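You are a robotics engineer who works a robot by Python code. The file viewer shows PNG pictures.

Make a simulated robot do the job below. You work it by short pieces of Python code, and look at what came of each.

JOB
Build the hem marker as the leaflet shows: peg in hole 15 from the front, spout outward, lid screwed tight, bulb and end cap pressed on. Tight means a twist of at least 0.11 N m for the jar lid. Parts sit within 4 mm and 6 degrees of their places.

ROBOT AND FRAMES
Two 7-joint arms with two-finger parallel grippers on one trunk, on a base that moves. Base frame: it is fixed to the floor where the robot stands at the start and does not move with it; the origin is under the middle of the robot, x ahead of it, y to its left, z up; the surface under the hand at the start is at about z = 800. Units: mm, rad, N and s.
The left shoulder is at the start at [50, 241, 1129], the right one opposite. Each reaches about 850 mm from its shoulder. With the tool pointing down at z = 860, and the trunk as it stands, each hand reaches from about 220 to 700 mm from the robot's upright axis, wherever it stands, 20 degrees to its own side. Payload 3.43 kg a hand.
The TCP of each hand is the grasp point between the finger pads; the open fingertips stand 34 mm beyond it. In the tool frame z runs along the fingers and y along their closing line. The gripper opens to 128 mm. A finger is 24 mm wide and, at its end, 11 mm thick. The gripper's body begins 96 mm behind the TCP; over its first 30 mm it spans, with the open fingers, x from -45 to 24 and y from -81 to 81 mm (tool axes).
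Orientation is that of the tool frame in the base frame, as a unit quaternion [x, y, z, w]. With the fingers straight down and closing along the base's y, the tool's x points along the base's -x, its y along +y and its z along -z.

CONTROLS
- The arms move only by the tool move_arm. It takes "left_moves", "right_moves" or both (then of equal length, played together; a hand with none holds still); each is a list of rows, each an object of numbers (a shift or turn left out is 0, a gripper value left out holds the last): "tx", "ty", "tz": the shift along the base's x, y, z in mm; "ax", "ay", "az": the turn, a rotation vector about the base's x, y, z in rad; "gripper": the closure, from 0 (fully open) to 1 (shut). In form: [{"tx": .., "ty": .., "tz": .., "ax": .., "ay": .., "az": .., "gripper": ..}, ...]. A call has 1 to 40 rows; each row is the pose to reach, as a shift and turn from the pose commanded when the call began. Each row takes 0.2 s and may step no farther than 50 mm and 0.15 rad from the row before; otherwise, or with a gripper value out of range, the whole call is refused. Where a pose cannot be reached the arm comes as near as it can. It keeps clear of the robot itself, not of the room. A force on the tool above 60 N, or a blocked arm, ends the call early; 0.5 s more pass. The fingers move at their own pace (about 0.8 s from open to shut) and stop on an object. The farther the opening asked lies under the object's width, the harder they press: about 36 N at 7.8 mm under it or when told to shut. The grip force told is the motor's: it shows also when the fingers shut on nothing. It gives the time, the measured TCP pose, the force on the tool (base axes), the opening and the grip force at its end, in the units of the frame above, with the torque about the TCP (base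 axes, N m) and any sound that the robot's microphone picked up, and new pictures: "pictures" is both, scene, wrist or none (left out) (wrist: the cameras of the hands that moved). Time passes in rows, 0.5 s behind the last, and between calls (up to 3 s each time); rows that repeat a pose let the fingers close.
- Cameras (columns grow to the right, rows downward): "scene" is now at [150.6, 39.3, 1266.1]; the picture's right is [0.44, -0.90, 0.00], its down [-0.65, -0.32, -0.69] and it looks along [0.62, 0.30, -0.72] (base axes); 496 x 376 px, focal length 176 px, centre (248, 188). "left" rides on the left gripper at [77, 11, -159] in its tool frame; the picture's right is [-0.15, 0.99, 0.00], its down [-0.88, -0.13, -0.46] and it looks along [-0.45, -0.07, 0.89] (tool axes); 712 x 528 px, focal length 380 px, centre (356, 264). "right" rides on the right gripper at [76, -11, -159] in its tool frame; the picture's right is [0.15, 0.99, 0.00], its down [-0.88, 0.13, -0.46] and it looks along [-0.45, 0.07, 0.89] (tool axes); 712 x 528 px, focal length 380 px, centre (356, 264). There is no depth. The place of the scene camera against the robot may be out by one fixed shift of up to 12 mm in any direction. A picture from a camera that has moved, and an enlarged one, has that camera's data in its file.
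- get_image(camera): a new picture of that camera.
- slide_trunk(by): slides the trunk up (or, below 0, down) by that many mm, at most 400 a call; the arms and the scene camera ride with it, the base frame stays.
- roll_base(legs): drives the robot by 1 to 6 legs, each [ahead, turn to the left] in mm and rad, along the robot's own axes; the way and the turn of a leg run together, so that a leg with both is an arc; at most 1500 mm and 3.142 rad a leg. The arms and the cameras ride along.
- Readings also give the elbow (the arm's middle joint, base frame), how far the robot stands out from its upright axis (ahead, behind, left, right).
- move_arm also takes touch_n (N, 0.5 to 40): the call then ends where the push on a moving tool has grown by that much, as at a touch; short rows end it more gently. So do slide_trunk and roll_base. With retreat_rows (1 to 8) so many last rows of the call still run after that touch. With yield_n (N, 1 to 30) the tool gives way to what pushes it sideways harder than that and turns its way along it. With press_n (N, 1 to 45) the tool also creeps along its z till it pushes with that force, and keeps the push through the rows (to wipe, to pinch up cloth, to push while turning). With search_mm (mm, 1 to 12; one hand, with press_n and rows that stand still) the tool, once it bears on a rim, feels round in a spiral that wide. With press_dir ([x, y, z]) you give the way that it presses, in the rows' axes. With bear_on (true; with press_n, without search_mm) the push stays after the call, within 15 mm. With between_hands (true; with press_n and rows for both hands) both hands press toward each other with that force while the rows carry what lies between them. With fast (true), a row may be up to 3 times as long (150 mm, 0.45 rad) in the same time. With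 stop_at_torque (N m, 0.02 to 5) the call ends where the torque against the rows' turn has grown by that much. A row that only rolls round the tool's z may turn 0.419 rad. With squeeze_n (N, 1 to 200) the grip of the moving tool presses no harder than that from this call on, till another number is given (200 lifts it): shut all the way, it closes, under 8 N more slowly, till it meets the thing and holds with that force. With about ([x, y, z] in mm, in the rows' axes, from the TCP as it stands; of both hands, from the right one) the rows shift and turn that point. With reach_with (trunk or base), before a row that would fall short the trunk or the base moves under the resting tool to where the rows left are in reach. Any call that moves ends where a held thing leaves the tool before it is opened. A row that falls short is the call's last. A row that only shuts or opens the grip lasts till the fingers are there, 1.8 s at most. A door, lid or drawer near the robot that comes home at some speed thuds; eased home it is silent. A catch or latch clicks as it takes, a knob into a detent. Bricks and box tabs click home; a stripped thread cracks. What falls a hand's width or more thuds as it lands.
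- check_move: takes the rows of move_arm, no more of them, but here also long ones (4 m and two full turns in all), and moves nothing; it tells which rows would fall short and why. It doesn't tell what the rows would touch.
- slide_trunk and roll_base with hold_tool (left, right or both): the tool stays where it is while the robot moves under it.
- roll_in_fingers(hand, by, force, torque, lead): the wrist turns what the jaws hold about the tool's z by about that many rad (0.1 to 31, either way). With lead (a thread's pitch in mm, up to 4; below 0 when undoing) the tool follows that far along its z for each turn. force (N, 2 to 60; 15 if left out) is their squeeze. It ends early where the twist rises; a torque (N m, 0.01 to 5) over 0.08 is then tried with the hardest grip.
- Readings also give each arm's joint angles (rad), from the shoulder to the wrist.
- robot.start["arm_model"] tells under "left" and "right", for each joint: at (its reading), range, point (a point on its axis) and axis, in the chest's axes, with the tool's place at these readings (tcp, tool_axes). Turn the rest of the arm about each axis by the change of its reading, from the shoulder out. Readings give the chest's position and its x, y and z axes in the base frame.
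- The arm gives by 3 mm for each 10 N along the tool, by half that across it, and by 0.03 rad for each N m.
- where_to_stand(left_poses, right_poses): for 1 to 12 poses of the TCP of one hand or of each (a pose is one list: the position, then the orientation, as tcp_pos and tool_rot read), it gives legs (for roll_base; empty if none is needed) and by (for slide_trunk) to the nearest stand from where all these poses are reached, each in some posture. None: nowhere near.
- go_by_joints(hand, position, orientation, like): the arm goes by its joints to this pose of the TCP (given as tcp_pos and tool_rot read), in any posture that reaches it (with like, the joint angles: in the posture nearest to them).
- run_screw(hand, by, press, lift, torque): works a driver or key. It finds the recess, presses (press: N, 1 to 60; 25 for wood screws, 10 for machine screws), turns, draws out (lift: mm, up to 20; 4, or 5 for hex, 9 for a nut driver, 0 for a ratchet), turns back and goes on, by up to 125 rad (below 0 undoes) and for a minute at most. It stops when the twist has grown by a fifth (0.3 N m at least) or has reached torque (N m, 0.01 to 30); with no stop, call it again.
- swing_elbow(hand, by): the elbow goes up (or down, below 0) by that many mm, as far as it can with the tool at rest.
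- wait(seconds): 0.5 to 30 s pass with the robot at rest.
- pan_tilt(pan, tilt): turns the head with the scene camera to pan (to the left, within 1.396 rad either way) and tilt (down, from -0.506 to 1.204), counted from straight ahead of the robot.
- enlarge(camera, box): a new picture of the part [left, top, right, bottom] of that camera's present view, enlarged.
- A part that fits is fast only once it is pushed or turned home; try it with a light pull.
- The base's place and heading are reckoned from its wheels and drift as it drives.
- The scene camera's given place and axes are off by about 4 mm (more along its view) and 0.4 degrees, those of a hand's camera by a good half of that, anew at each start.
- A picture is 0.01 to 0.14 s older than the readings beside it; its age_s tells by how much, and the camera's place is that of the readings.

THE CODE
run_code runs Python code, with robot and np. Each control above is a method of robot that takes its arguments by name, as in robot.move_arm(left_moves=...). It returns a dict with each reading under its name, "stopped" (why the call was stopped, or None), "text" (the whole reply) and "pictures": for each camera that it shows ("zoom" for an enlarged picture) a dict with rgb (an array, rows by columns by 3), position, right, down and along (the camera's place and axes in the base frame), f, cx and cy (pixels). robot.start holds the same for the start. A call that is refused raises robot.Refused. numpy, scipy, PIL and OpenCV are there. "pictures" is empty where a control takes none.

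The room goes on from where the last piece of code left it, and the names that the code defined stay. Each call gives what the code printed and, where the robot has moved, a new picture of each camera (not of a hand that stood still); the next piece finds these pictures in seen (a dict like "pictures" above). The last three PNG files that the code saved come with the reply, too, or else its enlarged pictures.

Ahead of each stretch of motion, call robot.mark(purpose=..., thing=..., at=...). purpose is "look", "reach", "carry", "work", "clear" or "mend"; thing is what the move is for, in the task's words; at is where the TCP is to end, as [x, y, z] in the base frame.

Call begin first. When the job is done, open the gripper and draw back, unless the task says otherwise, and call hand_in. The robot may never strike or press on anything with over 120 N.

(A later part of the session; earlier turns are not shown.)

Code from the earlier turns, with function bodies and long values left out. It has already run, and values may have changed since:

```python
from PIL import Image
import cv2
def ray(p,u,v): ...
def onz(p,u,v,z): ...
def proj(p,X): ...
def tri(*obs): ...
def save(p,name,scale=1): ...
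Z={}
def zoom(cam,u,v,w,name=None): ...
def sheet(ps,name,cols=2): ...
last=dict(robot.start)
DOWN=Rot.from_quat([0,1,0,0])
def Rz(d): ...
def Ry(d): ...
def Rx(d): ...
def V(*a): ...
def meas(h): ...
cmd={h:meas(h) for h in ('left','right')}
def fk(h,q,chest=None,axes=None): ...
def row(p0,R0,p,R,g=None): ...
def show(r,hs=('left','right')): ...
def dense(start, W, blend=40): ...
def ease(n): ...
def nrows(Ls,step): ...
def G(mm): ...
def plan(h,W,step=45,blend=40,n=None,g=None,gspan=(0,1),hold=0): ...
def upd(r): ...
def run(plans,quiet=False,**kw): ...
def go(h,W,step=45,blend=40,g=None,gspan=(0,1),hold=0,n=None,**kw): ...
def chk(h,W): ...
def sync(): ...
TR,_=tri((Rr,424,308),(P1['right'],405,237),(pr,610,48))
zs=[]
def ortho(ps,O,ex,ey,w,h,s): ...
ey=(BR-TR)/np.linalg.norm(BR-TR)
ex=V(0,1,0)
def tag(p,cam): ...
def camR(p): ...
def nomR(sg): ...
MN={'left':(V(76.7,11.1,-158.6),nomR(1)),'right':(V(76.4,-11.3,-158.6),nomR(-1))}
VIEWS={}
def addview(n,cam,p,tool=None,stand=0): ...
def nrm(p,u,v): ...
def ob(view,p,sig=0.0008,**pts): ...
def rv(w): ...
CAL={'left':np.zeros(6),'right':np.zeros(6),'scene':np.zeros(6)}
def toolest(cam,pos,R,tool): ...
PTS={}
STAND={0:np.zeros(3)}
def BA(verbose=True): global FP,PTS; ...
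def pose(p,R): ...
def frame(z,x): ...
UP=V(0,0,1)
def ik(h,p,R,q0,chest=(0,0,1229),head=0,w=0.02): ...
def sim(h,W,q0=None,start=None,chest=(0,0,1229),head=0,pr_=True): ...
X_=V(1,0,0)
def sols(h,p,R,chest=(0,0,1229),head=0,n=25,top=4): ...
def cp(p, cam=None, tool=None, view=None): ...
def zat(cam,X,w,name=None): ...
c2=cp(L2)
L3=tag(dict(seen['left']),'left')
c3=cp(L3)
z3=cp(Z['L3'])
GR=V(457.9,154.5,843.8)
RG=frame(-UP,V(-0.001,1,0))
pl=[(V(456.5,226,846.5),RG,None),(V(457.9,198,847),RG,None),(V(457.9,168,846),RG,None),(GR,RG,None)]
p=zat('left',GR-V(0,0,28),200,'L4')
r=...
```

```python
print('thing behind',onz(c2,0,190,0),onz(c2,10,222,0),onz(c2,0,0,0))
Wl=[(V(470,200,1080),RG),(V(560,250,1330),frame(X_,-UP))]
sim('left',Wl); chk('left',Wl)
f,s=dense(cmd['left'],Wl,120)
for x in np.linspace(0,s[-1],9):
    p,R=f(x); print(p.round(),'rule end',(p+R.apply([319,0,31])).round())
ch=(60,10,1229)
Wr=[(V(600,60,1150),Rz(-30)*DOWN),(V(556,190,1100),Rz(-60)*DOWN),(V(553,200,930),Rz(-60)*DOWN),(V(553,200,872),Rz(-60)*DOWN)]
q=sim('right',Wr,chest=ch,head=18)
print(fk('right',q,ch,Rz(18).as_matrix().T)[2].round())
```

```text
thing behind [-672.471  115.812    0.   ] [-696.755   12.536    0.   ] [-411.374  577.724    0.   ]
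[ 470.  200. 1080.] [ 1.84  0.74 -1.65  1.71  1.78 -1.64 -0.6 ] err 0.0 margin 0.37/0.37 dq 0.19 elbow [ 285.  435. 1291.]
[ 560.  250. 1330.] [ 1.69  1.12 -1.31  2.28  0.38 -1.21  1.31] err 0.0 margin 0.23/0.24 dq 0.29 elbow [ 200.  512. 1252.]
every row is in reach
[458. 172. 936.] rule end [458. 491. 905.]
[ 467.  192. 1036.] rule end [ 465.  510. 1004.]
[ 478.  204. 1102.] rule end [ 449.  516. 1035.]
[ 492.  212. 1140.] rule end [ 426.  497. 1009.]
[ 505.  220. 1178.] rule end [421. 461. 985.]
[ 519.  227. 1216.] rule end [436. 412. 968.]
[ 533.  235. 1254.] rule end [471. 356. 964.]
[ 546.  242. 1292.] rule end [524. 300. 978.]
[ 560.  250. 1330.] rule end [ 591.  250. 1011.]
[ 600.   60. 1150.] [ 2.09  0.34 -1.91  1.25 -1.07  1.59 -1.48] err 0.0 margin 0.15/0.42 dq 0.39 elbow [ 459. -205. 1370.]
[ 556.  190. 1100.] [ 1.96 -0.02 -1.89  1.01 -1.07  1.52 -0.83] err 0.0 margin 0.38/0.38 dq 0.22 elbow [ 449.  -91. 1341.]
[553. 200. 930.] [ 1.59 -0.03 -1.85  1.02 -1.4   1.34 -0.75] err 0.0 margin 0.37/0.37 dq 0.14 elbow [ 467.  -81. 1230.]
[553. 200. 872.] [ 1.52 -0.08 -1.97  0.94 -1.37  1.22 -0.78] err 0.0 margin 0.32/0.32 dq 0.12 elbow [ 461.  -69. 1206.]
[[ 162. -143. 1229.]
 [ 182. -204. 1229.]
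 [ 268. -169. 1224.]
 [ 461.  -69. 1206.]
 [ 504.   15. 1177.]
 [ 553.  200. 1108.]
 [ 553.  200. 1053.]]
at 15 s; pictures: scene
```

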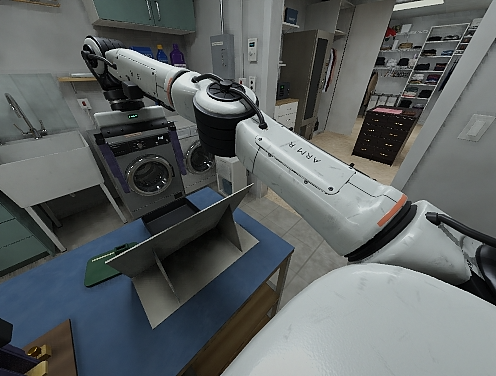

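```python
def both(pl,pr_,lagl=0,lagr=0):
    pl=[(*cmd['left'],None)]*lagl+pl; pr_=[(*cmd['right'],None)]*lagr+pr_; n=max(len(pl),len(pr_))
    return {'left':pl+[pl[-1]]*(n-len(pl)),'right':pr_+[pr_[-1]]*(n-len(pr_))}
def chkp(plans):
    n=len(next(iter(plans.values()))); idx=np.unique(np.linspace(0,n-1,min(n,40)).round().astype(int))
    r=robot.check_move(**{h+'_moves':[row(*cmd[h],*pl[i]) for i in idx] for h,pl in plans.items()}); print(n,r['text']); return 'every row' in r['text']
pl=plan('left',Wl,step=42,blend=120); prr=plan('right',[(V(527,5,1160),Rz(-78)*DOWN)],g=G(40))
B=both(pl,prr,0,len(pl)-len(prr))
if chkp(B):
    robot.mark(purpose='carry',thing='rule',at=Wl[-1][0].tolist())
    r=run(B)
    if not r['stopped']:
        robot.mark(purpose='reach',thing='peg',at=[553,200,872])
        r=upd(robot.roll_base(legs=[[62,0.312]])); sync(); show(r)
```

```text
22 every row is in reach
t 19.6 stopped None
left [560.0, 249.0, 1329.5] [0.001, 0.706, -0.001, 0.708] F [0.0, -0.6, -1.0] M [-0.05, 0.04, 0.0] open 24.8 grip 35.9 q [1.557, 1.107, -1.162, 2.279, 0.37, -1.225, 1.251] elb [203.2, 510.3, 1236.9]
right [527.9, 5.7, 1161.6] [0.628, 0.778, 0.001, 0.0] F [0.0, 1.3, 0.8] M [-0.02, 0.03, 0.02] open 40.6 grip 0.1 q [1.986, 0.0, -1.73, 0.935, -1.143, 1.693, -0.853] elb [335.3, -219.1, 1352.0]
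chest [-0.6, 0.0, 1229.3] base [-0.3, -2.5, 0.003]
>> left joints allow a turn about the tool's z of: [4.887, -3.316]
>> right joints allow a turn about the tool's z of: [4.189, -2.094]
t 22.9 stopped stopped in leg 1: the robot was blocked (the scanner: something stands in the base's way); the commanded pose is now the measured one
left [546.3, 321.3, 1330.0] [-0.045, 0.704, 0.045, 0.707] F [0.1, -0.2, -0.8] M [-0.01, 0.01, 0.01] open 24.8 grip 36.3 q [1.557, 1.108, -1.162, 2.278, 0.37, -1.222, 1.25] elb [163.7, 533.7, 1234.8]
right [546.5, 74.2, 1161.0] [0.576, 0.817, -0.001, -0.001] F [0.4, -0.2, -0.2] M [-0.03, 0.0, 0.01] open 40.6 grip 0.1 q [1.986, 0.0, -1.731, 0.934, -1.143, 1.695, -0.855] elb [385.4, -176.7, 1352.3]
chest [25.0, 0.2, 1229.5] base [23.5, 0.7, 0.126]
>> stops so far: 1
>> stopped in leg 1: the robot was blocked (the scanner: something stands in the base's way); the commanded pose is now the measured one
at 23 s; pictures: scene, right, left
```

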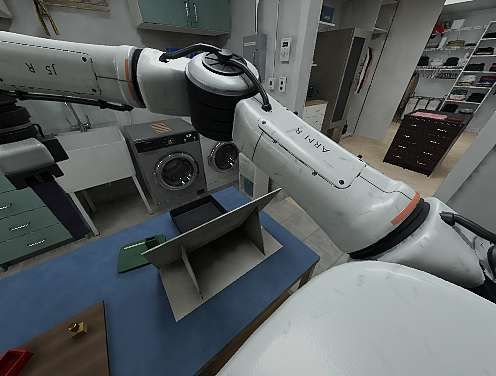

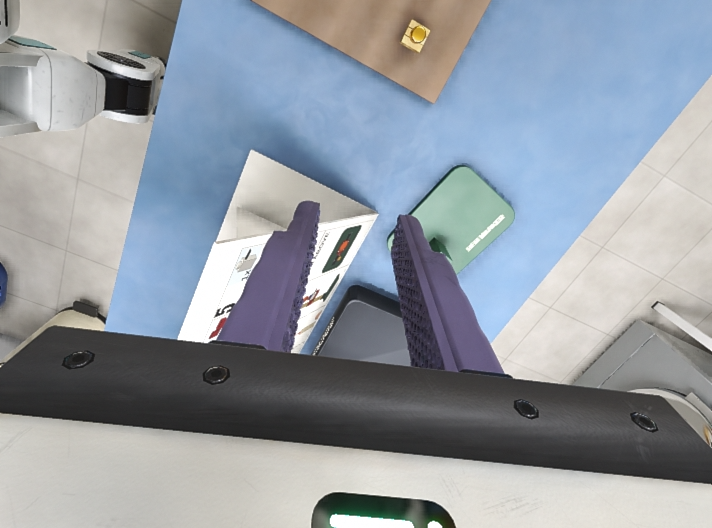

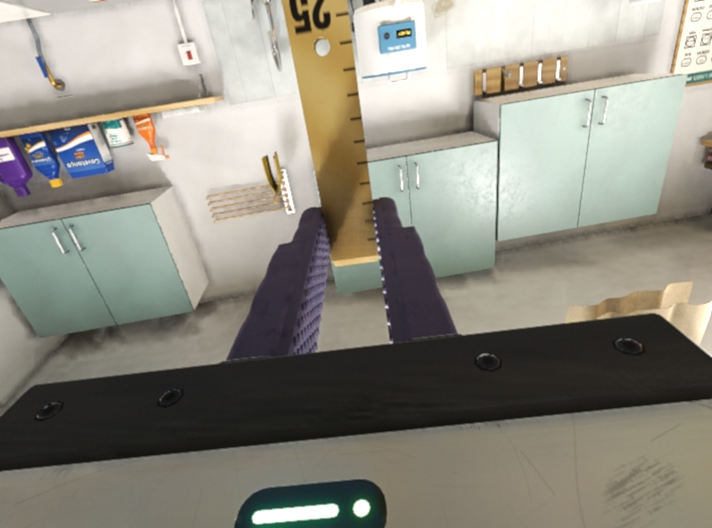

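```python
R4=tag(dict(seen['right']),'right'); c4=cp(R4)
for nm_,(u_,v_) in dict(blue=(3,283),wheel=(86,305),beige=(60,312),beige2=(10,355),floorA=(60,200),floorB=(110,320),wash=(638,321),wash2=(572,385),sinkleg=(655,304)).items():
    print(nm_,onz(c4,u_,v_,0).round(),onz(c4,u_,v_,300).round())
S4=seen['scene']; save(S4,'b.png',2)
sheet([zoom('right',70,310,160),zoom('right',630,350,170),zat('right',PTS['knob']-V(0,0,20),89,'R4peg'),tag(zoom('right',450,220,150,'R4foot'),'right')],'a.png')
```

```text
blue [ -382. -1194.     0.] [-179. -890.  300.]
wheel [  -69. -1145.     0.] [  63. -852.  300.]
beige [ -158. -1232.     0.] [  -6. -920.  300.]
beige2 [ -319. -1578.     0.] [ -130. -1187.   300.]
floorA [-235. -726.    0.] [ -65. -528.  300.]
floorB [   34. -1175.     0.] [ 143. -875.  300.]
wash [1996. -131.    0.] [1658.  -68.  300.]
wash2 [2004. -536.    0.] [1664. -381.  300.]
sinkleg [1993.  -36.    0.] [1655.    4.  300.]
at 23 s; pictures: b.png, a.png
```

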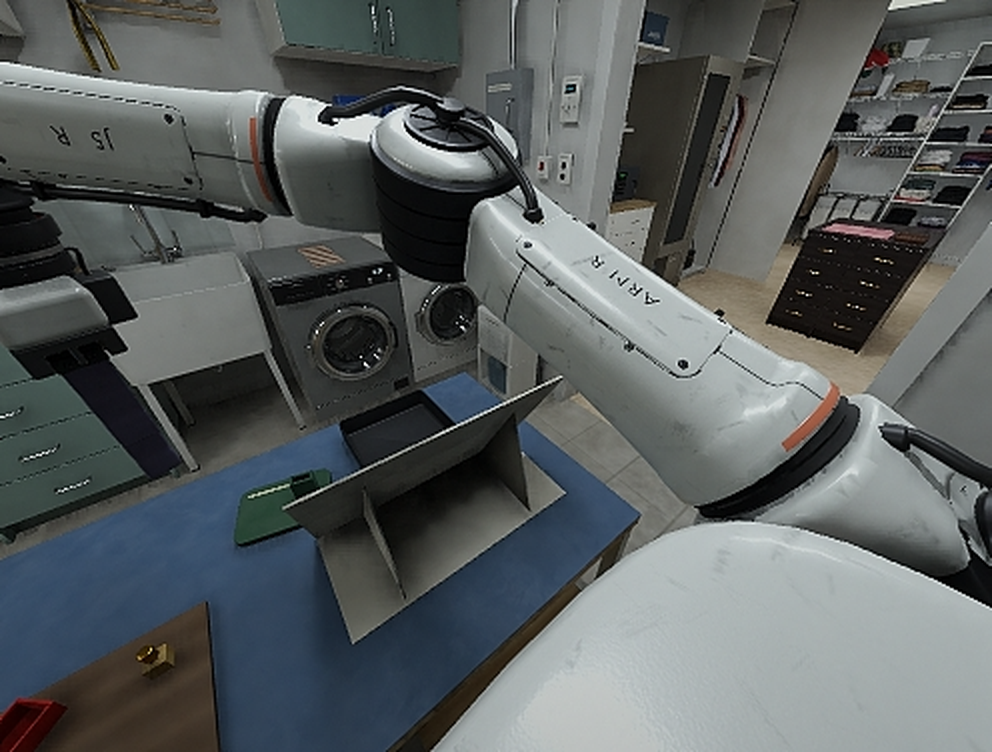

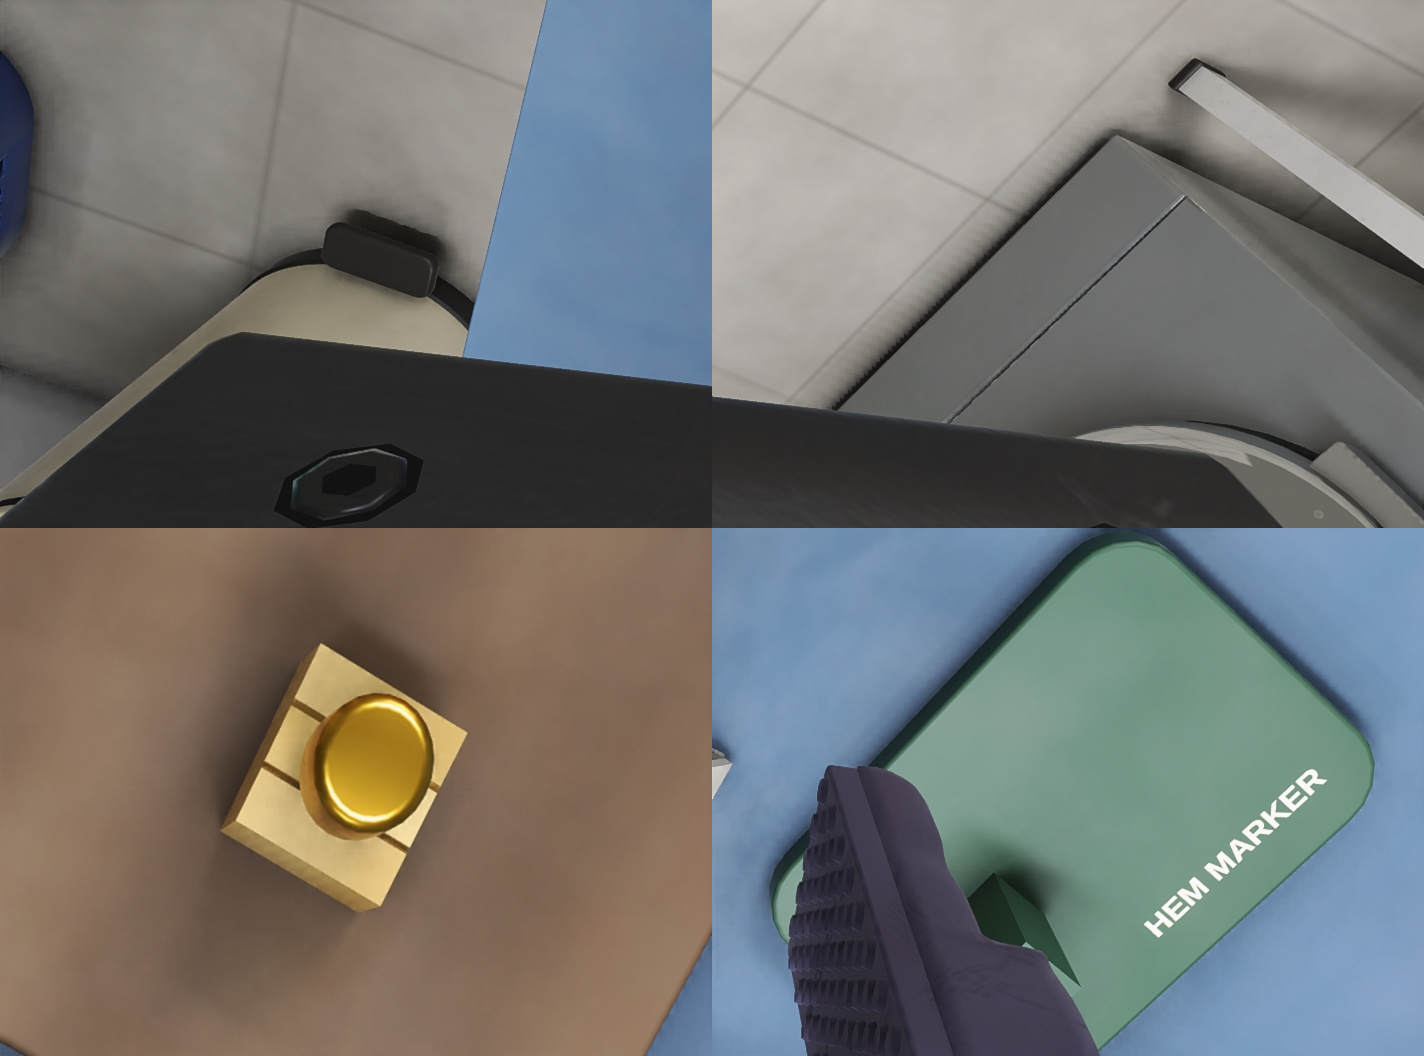

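```python
addview('R4','right',R4,R4['tool'],stand=1)
ob('R4',Z['R4peg'],b1=(321,115),b2=(467,205),b0=(226,301),knob=(378,231))
robot.mark(purpose='reach',thing='peg',at=[553,200,872])
r=upd(robot.roll_base(legs=[[-15,0.29]])); sync(); show(r)
R5=tag(robot.get_image(camera='right')['pictures']['right'],'right')
sheet([zat('right',PTS['knob']-V(0,0,20),89,'R5peg'),zat('right',V(550,335,835),118,'R5car'),zat('right',V(725,20,830),150,'R5foot'),zat('right',V(375,303,850),118,'R5jar')],'a.png')
```

```text
t 24.6 stopped None
left [414.1, 459.1, 1329.8] [-0.15, 0.69, 0.15, 0.692] F [0.6, 0.4, -0.8] M [0.01, 0.07, 0.01] open 24.8 grip 36.4 q [1.557, 1.107, -1.162, 2.278, 0.37, -1.223, 1.25] elb [-18.6, 546.7, 1238.3]
right [487.3, 221.4, 1160.5] [0.449, 0.893, -0.001, -0.001] F [0.6, 0.2, -0.5] M [-0.04, -0.01, -0.02] open 40.6 grip 0.0 q [1.984, 0.0, -1.731, 0.934, -1.143, 1.693, -0.855] elb [406.7, -67.0, 1351.8]
chest [9.9, -1.5, 1230.0] base [10.9, -0.4, 0.432]
>> stops so far: 1
at 25 s; pictures: scene, right, left, a.png
```

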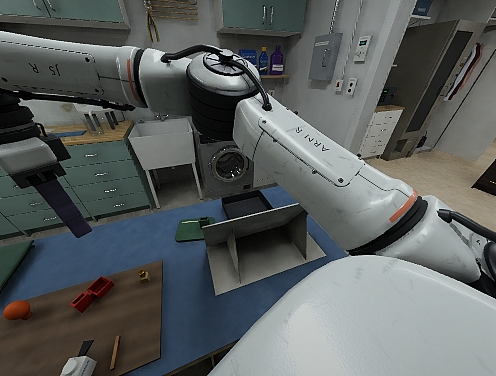

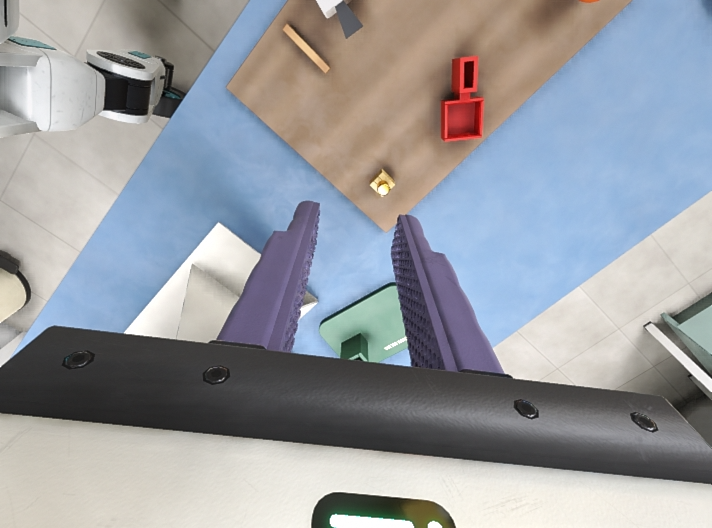

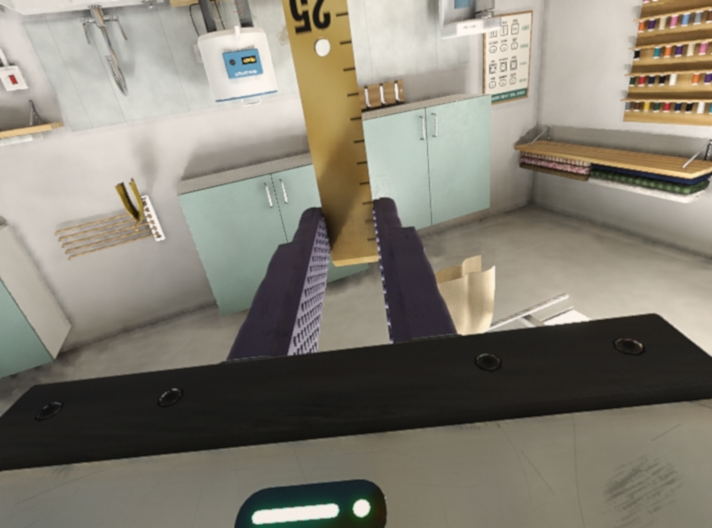

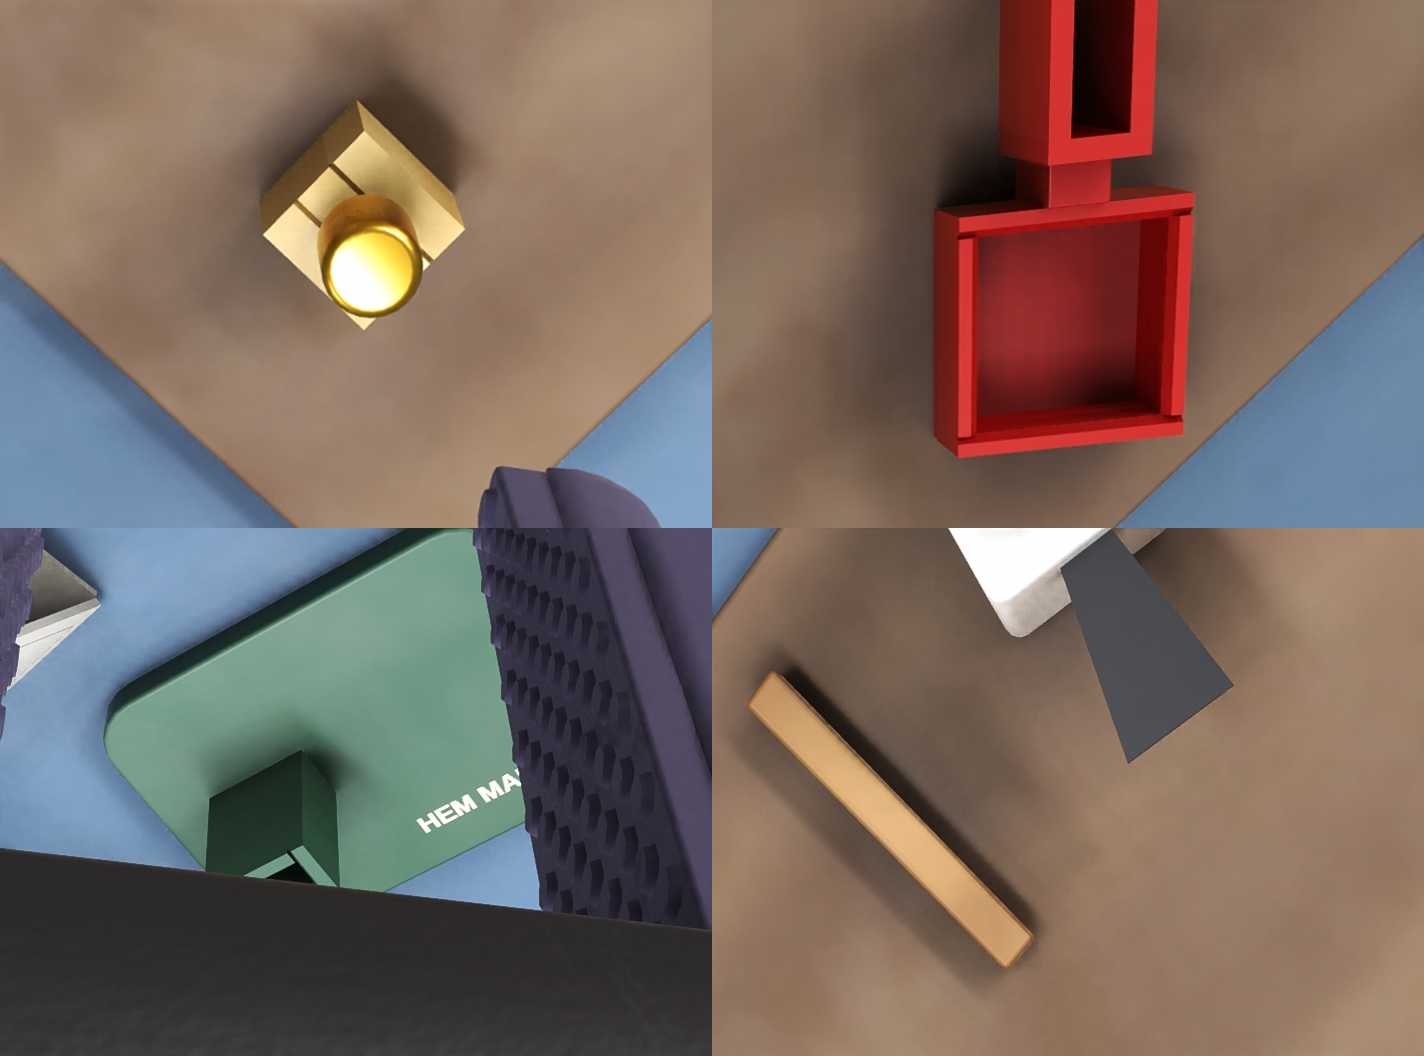

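```python
addview('R5','right',R5,R5['tool'],stand=2)
ob('R5',Z['R5peg'],b1=(366,131),b2=(465,228),b0=(263,235),bb1=(358,100),knob=(373,272))
ob('R5',Z['R5car'],s3=(337,166),s2=(440,154),c0=(246,218),c1=(483,193),c2=(471,434),c3=(246,457),cb0=(223,209))
ob('R5',Z['R5foot'],kb0=(209,270),kb1=(302,221),k1=(302,318)); ob('R1',Z['R1foot'],kb1=(303,241),k1=(305,340))
ob('R5',Z['R5jar'],sp0=(417,234),sp1=(521,157))
BA()
def tobase(X,s):
    s=STAND[s]; c0=V(700,100,0); return rv([0,0,-s[2]/1000])@(np.array(X)-c0-V(s[0],s[1],0))+c0
K=tobase(PTS['knob'],2); print(PTS['knob'],K,PTS['k0'],PTS['k1'],PTS['kb0'],PTS['kb1'])
im=ortho(zs,TR-ex*100+ey*200,ex,ey,90,80,14); Image.fromarray(im).save('b.png')
RP=Rz(-55)*DOWN
Wr=[(V(K[0]-8,K[1]+4,1040),RP),(V(K[0],K[1],912),RP)]
if chkp({'right':plan('right',Wr+[(V(K[0],K[1],872),RP)])}):
    robot.mark(purpose='reach',thing='peg',at=[K[0],K[1],873])
    r=go('right',Wr,blend=70)
    save(zat('right',K-V(0,0,10),200,'R6'),'a.png')
```

```text
cost 42.54343212633945 n 286 CAL {'left': array([-4.693,  1.11 ,  1.202,  0.664,  4.614,  0.514]), 'right': array([-0.666, -0.18 ,  1.087,  0.083,  0.588, -1.45 ]), 'scene': array([-0.,  0.,  0., -0.,  0., -0.])} finger [11.749  0.866 33.891] stands {0: array([0., 0., 0.]), 1: array([ -0.473,  -3.967, -16.235]), 2: array([ 1.782, -6.018, -8.253])}
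big [('L1', 'rf0', array([-2.5,  1.2])), ('R4', 'b0', array([ 3.9, -2. ]))] fin 1.0962686655278524
{'L0': array([ 0.4,  0.3,  0.1,  0.1, -0.4, -1.1]), 'R0': array([-0.,  0., -0.,  0.,  0., -0.]), 'L1': array([-0.2,  0.1, -0.1,  0.2,  0.5,  0.4]), 'R1': array([ 0.1, -0.1, -0.1, -0.2, -0.2,  0.5]), 'R2': array([-0.3,  0.1,  0.1,  0.6,  0.7, -0.1]), 'L2': array([-0.6, -0.2, -0.1,  0.1,  0.3,  0.2]), 'L3': array([ 0.4, -0. ,  0.2, -0.1, -0.2,  0.7]), 'R3': array([ 0.1, -0.2, -0.2, -0.6, -0.2, -0.2]), 'R4': array([-0. , -0. , -0.1,  0. , -0. , -0. ]), 'R5': array([ 0. , -0. ,  0.2, -0.2, -0.2, -0. ])}
[553.318 200.896 852.769] [550.658 205.685 852.769] [701.417 -34.027 864.494] [709.802   3.369 863.86 ] [701.566 -33.609 814.581] [709.993   3.855 813.731]
9 every row is in reach
t 26.7 stopped None
right [550.0, 208.7, 912.3] [0.461, 0.887, 0.001, 0.002] F [0.6, 0.2, -0.7] M [0.03, -0.01, 0.0] open 40.6 grip 0.1 q [1.557, 0.023, -1.895, 0.845, -1.367, 1.319, -0.953] elb [436.7, -60.8, 1220.6]
chest [10.0, -1.8, 1230.0] base [10.8, -0.4, 0.432]
>> right joints allow a turn about the tool's z of: [4.014, -1.92]
>> stops so far: 1
at 27 s; pictures: scene, right, left, b.png, a.png
```

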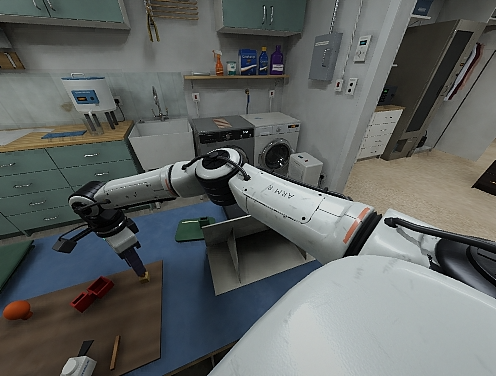

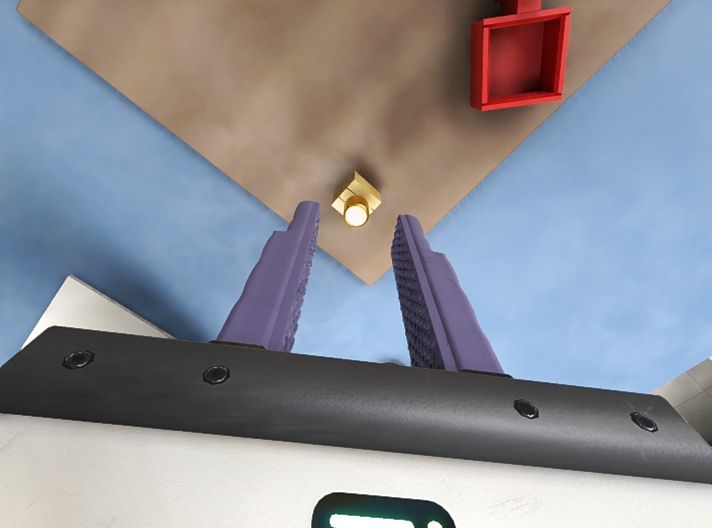

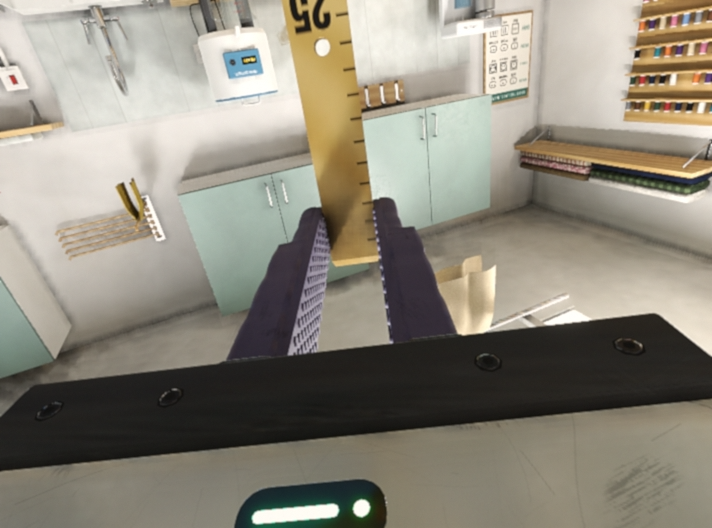

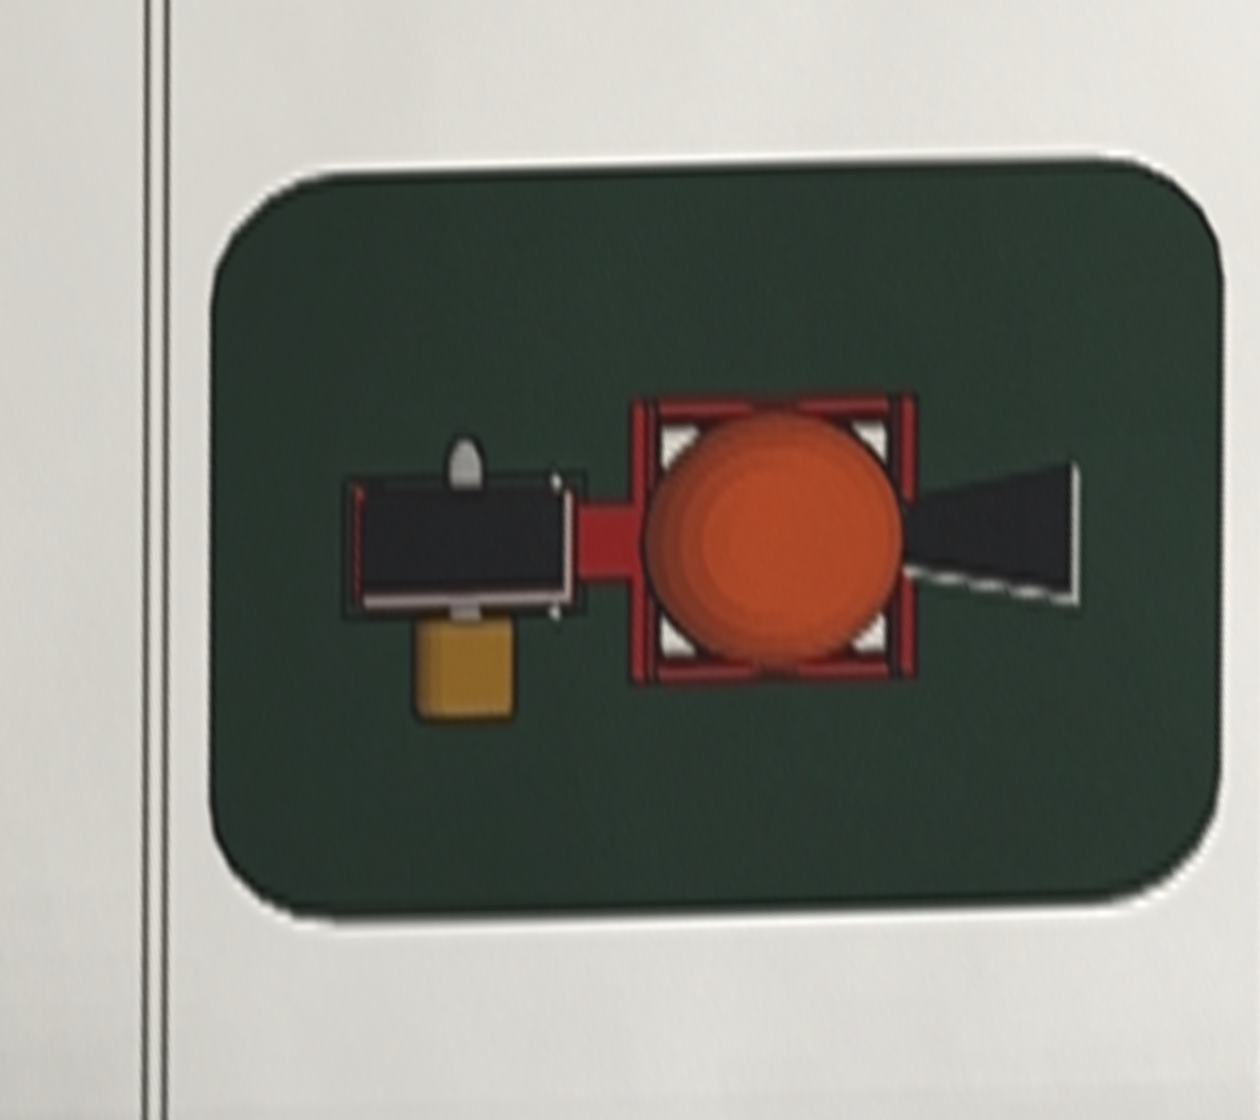

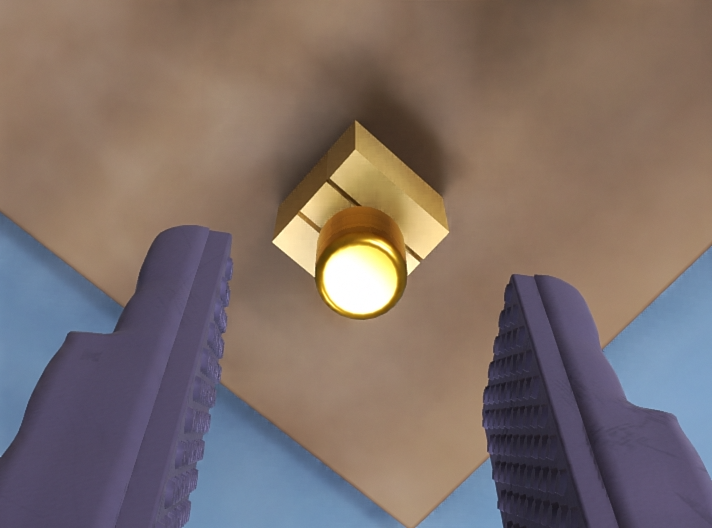

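```python
def tc(p):
    # camera in tool frame
    cam=p['cam']; Rc=MN[cam][1]@rv(CAL[cam][3:]/1000); q=dict(p); q.update(position=MN[cam][0]+CAL[cam][:3],right=Rc[:,0],down=Rc[:,1],along=Rc[:,2]); return q
p=Z['R6']; c=cp(p)
k=onz(c,360,281,852.8); print('knob',k,'tool',c['T'][0],'b1',onz(c,356,149,830.3)-tobase(PTS['b1'],2),'b0',onz(c,272,243,830.3)-tobase(PTS['b0'],2))
print('finger check',[proj(tc(p),V(11.75,s*(20.3+0.87),33.9)).round() for s in (-1,1)])
d=k-c['T'][0]; d[2]=0; tgt=cmd['right'][0]+d; tgt[2]=873.0; print(d)
robot.mark(purpose='reach',thing='peg',at=tgt.round().tolist())
r=run({'right':[(tgt+V(0,0,24),RP,G(30)),(tgt+V(0,0,8),RP,None),(tgt,RP,None)]})
a1=zat('right',tgt-V(0,0,30),200,'R7')
r=run({'right':[(tgt,RP,1.0)]*2})
a2=zat('right',tgt-V(0,0,30),200,'R7g')
sheet([a1,a2],'a.png')
```

```text
knob [550.866 206.396 852.8  ] tool [549.401 207.986 912.675] b1 [0.122 1.436 0.064] b0 [0.174 1.394 0.135]
finger check [array([231., 234.]), array([513., 274.])]
[ 1.465 -1.59   0.   ]
t 27.7 stopped None
right [551.5, 203.4, 873.4] [0.461, 0.887, 0.001, 0.002] F [0.3, 0.2, 0.4] M [0.01, 0.01, -0.04] open 30.3 grip 0.1 q [1.484, 0.002, -1.913, 0.784, -1.391, 1.267, -0.984] elb [428.2, -58.3, 1195.1]
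chest [10.2, -1.8, 1230.0] base [10.8, -0.4, 0.432]
>> right joints allow a turn about the tool's z of: [4.014, -1.92]
>> stops so far: 1
t 28.7 stopped None
right [551.3, 203.6, 873.4] [0.461, 0.888, 0.002, 0.001] F [0.2, 0.4, 0.8] M [-0.03, 0.02, 0.01] open 14.3 grip 36.1 q [1.484, 0.002, -1.913, 0.784, -1.391, 1.267, -0.983] elb [428.2, -58.3, 1195.1]
chest [10.1, -1.8, 1230.0] base [10.8, -0.4, 0.432]
>> right joints allow a turn about the tool's z of: [4.014, -1.92]
>> stops so far: 1
at 29 s; pictures: scene, right, a.png
```

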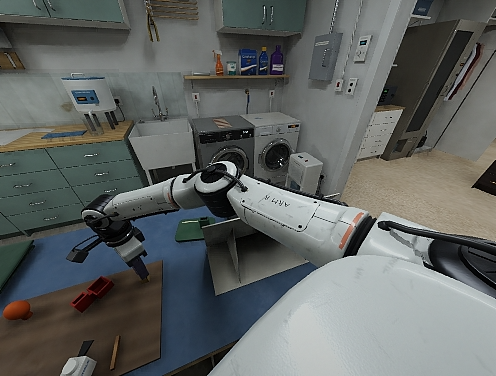

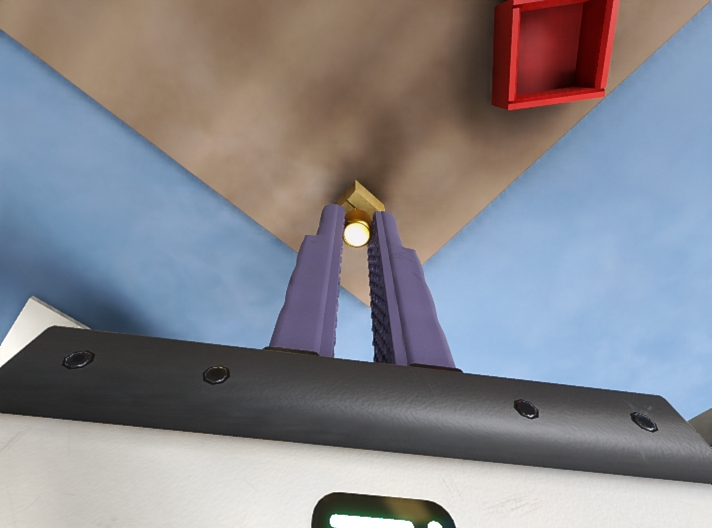

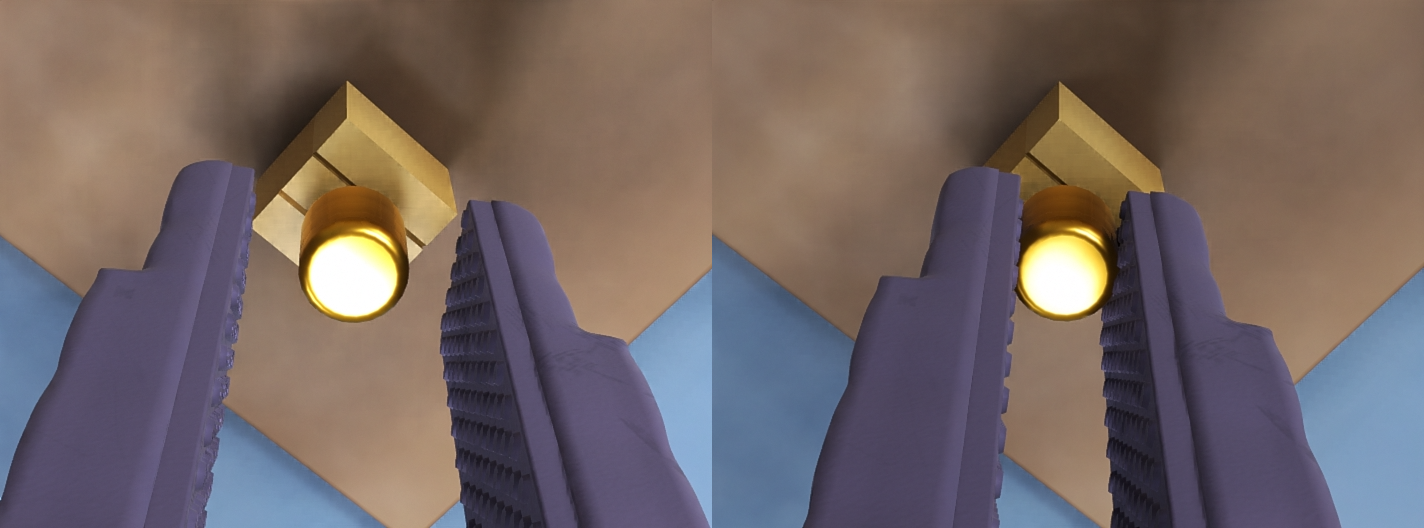

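```python
def rob():
    C=np.array(last['chest position'],float); A=np.array(last['chest axes']); return V(C[0],C[1],0),Rz(np.degrees(np.arctan2(A[0][1],A[0][0])))
def RW(p,R): o,Q=rob(); return (o+Q.apply(p),Q*R)
p0=cmd['right'][0].copy()
robot.mark(purpose='carry',thing='peg',at=RW(V(430,-150,1165),DOWN)[0].round().tolist())
r=run({'right':[(p0+V(0,0,dz),RP,None) for dz in (5,15,30,50,65)]})
a1=zat('right',cmd['right'][0]-V(0,0,45),130,'R8'); a2=robot.get_image(camera='right')['pictures']['right']
sheet([a1,a2],'a.png')
```

```text
t 30.2 stopped None
right [552.9, 206.0, 937.1] [0.461, 0.888, 0.001, 0.001] F [-0.2, 0.5, -0.8] M [-0.03, -0.02, -0.01] open 14.3 grip 35.7 q [1.618, 0.035, -1.913, 0.871, -1.314, 1.342, -0.953] elb [437.0, -64.0, 1235.9]
chest [10.1, -2.7, 1229.5] base [10.8, -0.4, 0.432]
>> right joints allow a turn about the tool's z of: [4.014, -1.92]
>> stops so far: 1
at 30 s; pictures: scene, right, a.png
```

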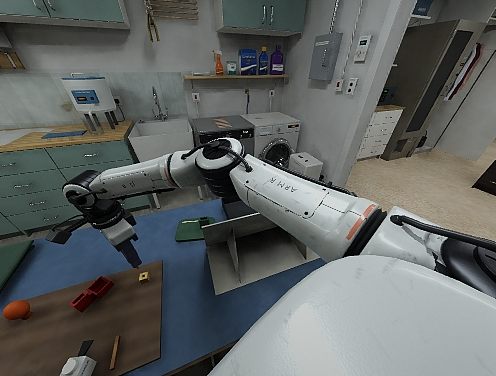

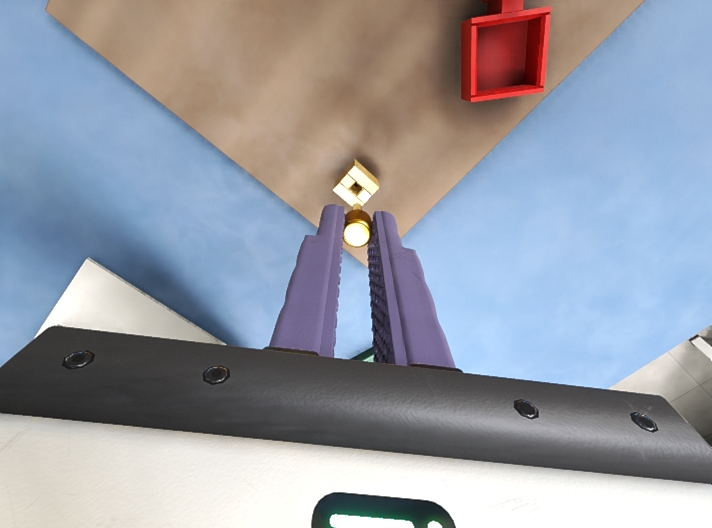

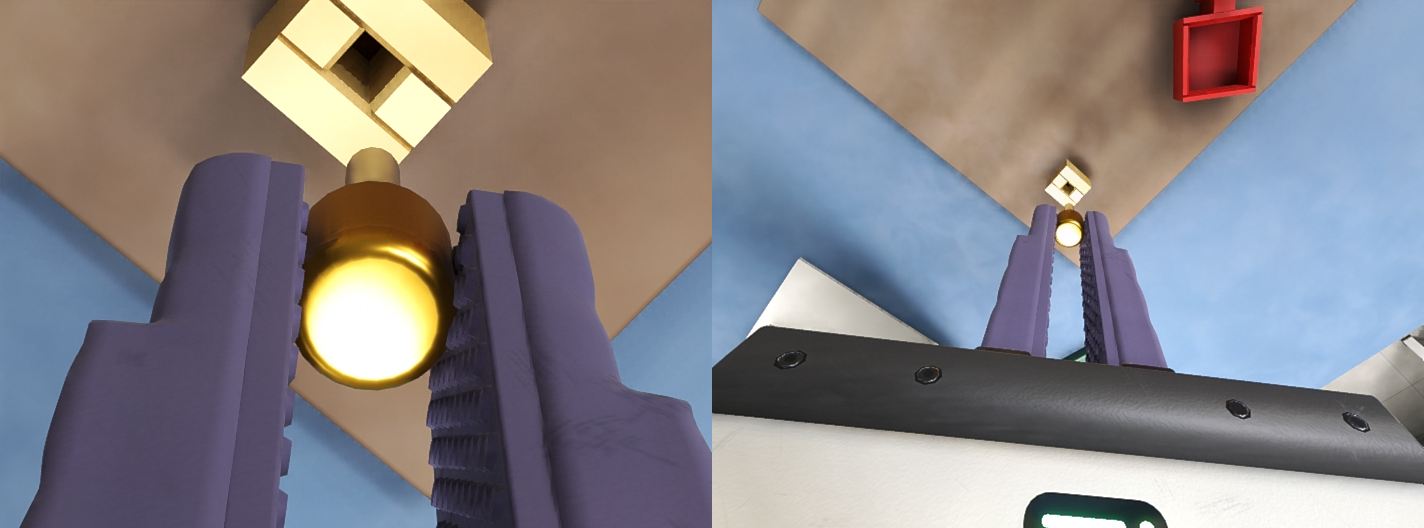

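```python
prr=plan('right',[(V(530,195,1110),RP),RW(V(430,-150,1170),Rz(-80)*DOWN)],blend=80)
pl=plan('left',[RW(V(540,120,1380),frame(X_,-UP))],step=30)
B=both(pl,prr,max(0,len(prr)-len(pl)+1),0)
if chkp(B):
    r=run(B)
    if not r['stopped']:
        robot.mark(purpose='carry',thing='rule',at=[746,-22,1200])
        r=upd(robot.pan_tilt(pan=0.0,tilt=0.8))
        r=upd(robot.roll_base(legs=[[-170,-0.6],[0,-1.35]])); sync(); show(r)
        save(r['pictures']['scene'],'a.png',2)
```

```text
11 every row is in reach
t 32.9 stopped None
left [451.1, 331.6, 1379.7] [-0.15, 0.69, 0.15, 0.692] F [0.2, -0.3, -0.1] M [0.02, 0.03, -0.03] open 24.8 grip 36.4 q [1.735, 0.606, -1.18, 2.175, 0.374, -1.653, 1.26] elb [125.2, 491.4, 1279.8]
right [464.0, 39.4, 1170.8] [0.465, 0.885, -0.001, 0.0] F [0.8, -0.4, -0.1] M [-0.01, 0.0, -0.03] open 14.3 grip 36.5 q [2.124, 0.623, -1.726, 1.717, -1.105, 1.677, -0.66] elb [432.8, -255.9, 1363.9]
chest [10.1, -2.8, 1230.0] base [10.8, -0.4, 0.432]
>> left joints allow a turn about the tool's z of: [5.236, -2.793]
>> right joints allow a turn about the tool's z of: [4.014, -2.443]
>> stops so far: 1
t 43.3 stopped stopped in leg 2: the robot was blocked (the scanner: something stands in an arm's way); the commanded pose is now the measured one
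left [115.9, -505.4, 1379.4] [0.419, 0.569, -0.42, 0.57] F [0.1, 0.0, -0.9] M [0.02, 0.03, 0.0] open 24.8 grip 36.1 q [1.73, 0.604, -1.178, 2.175, 0.37, -1.653, 1.258] elb [316.8, -204.4, 1279.3]
right [-174.5, -480.2, 1171.5] [0.972, 0.236, 0.0, 0.001] F [0.3, -0.5, -1.0] M [0.0, -0.02, 0.02] open 14.3 grip 36.4 q [2.124, 0.623, -1.724, 1.721, -1.105, 1.677, -0.656] elb [-463.4, -407.9, 1364.7]
chest [-156.5, -23.3, 1229.6] base [-157.8, -22.8, -1.265]
>> stops so far: 2
>> stopped in leg 2: the robot was blocked (the scanner: something stands in an arm's way); the commanded pose is now the measured one
at 43 s; pictures: scene, right, left, a.png
```

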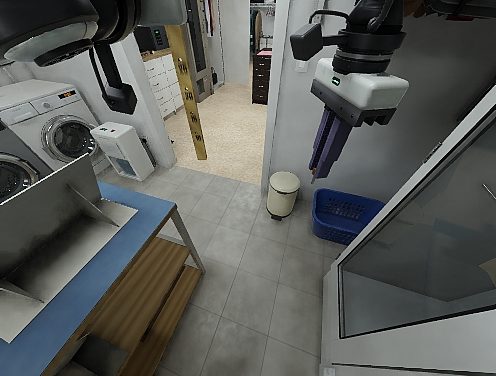

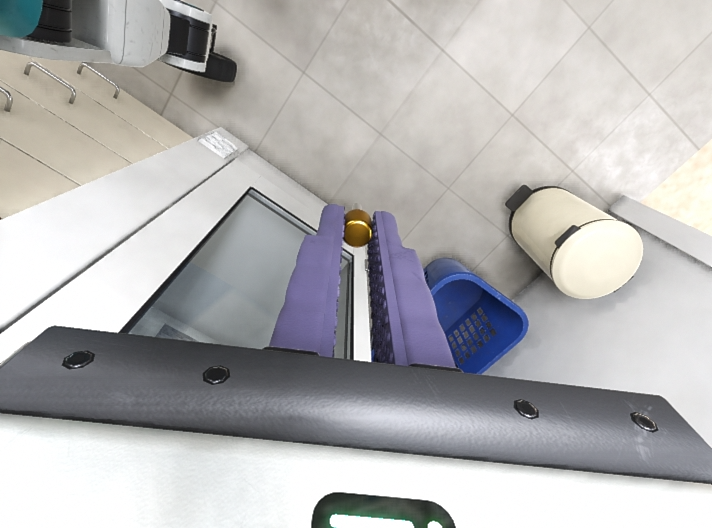

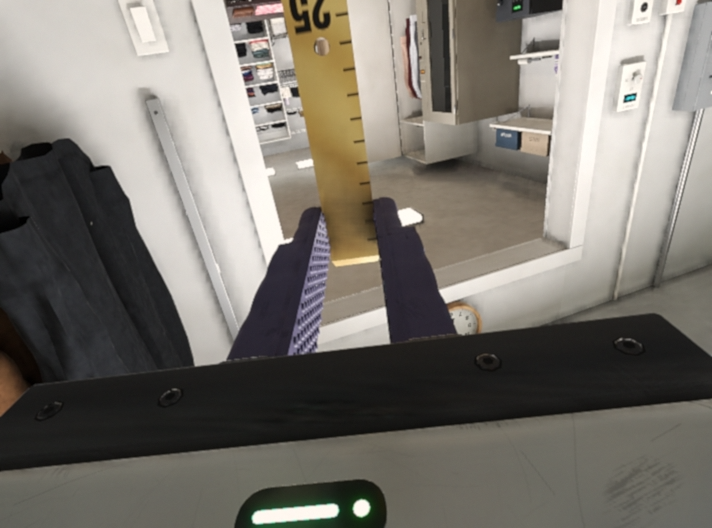

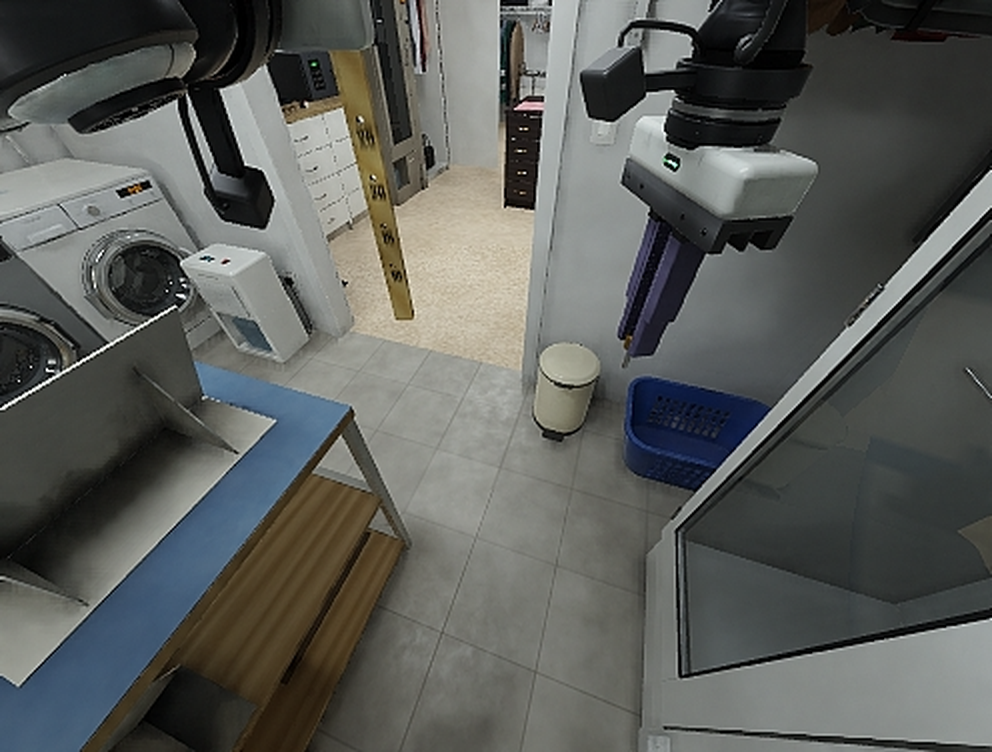

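```python
S6=seen['scene']; R9=cp(tag(dict(seen['right']),'right'))
for nm_,(u_,v_) in dict(tableleg=(410,548),pedal=(553,441),binL=(533,420),binR=(583,428),jambR=(522,394),jambR2=(524,372),jambL=(340,338),dehumA=(283,363),dehumB=(236,347),dehumC=(310,338),basket=(624,462),cabA=(647,555),cabB=(641,740),wash=(200,360)).items():
    print(nm_,onz(S6,u_/2,v_/2,0).round())
print('table corner',onz(S6,176,203,804).round(),'leaflet corner',onz(S6,88,153,1065).round())
for nm_,(u_,v_) in dict(cab=(222,127),cab2=(330,203),pedal=(516,194),jamb=(622,195),drawer=(195,137)).items():
    print(nm_,onz(R9,u_,v_,0).round())
print('wheel',onz(R9,237,72,130),onz(R9,215,82,130))
for p,nm_ in ((S6,'a.png'),(R9,'b.png')):
    im=ortho([p],V(-900,300,0),V(1,0,0),V(0,-1,0),3000,2000,0.4).copy()
    for x in range(-500,2101,500): cv2.line(im,(int((x+900)*.4),0),(int((x+900)*.4),800),(255,0,0),1)
    for y in range(0,-1700,-500): cv2.line(im,(0,int((300-y)*.4)),(1200,int((300-y)*.4)),(255,0,0),1)
    cv2.rectangle(im,(int(1199*.4),0),(int(1795*.4),int(800*.4)),(0,255,0),2)
    Image.fromarray(im).save(nm_)
print(last['stands out'])
```

```text
tableleg [ 326. -510.    0.]
pedal [  -85. -1126.     0.]
binL [   30. -1216.     0.]
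binR [ -207. -1241.     0.]
jambR [  122. -1362.     0.]
jambR2 [  152. -1520.     0.]
jambL [ 1286. -1469.     0.]
dehumA [ 1462. -1184.     0.]
dehumB [ 1822. -1214.     0.]
dehumC [ 1460. -1414.     0.]
basket [ -403. -1112.    -0.]
cabA [-504. -746.    0.]
cabB [-496. -254.    0.]
wash [ 1928. -1063.     0.]
table corner [ 312. -528.  804.] leaflet corner [ 475. -453. 1065.]
cab [-507. -176.    0.]
cab2 [-515. -612.    0.]
pedal [  -97. -1135.     0.]
jamb [  124. -1448.     0.]
drawer [-589. -117.    0.]
wheel [-310.908 -168.57   130.   ] [-370.155 -129.786  130.   ]
[574.0, 280.0, 469.0, 470.0]
at 43 s; pictures: a.png, b.png
```

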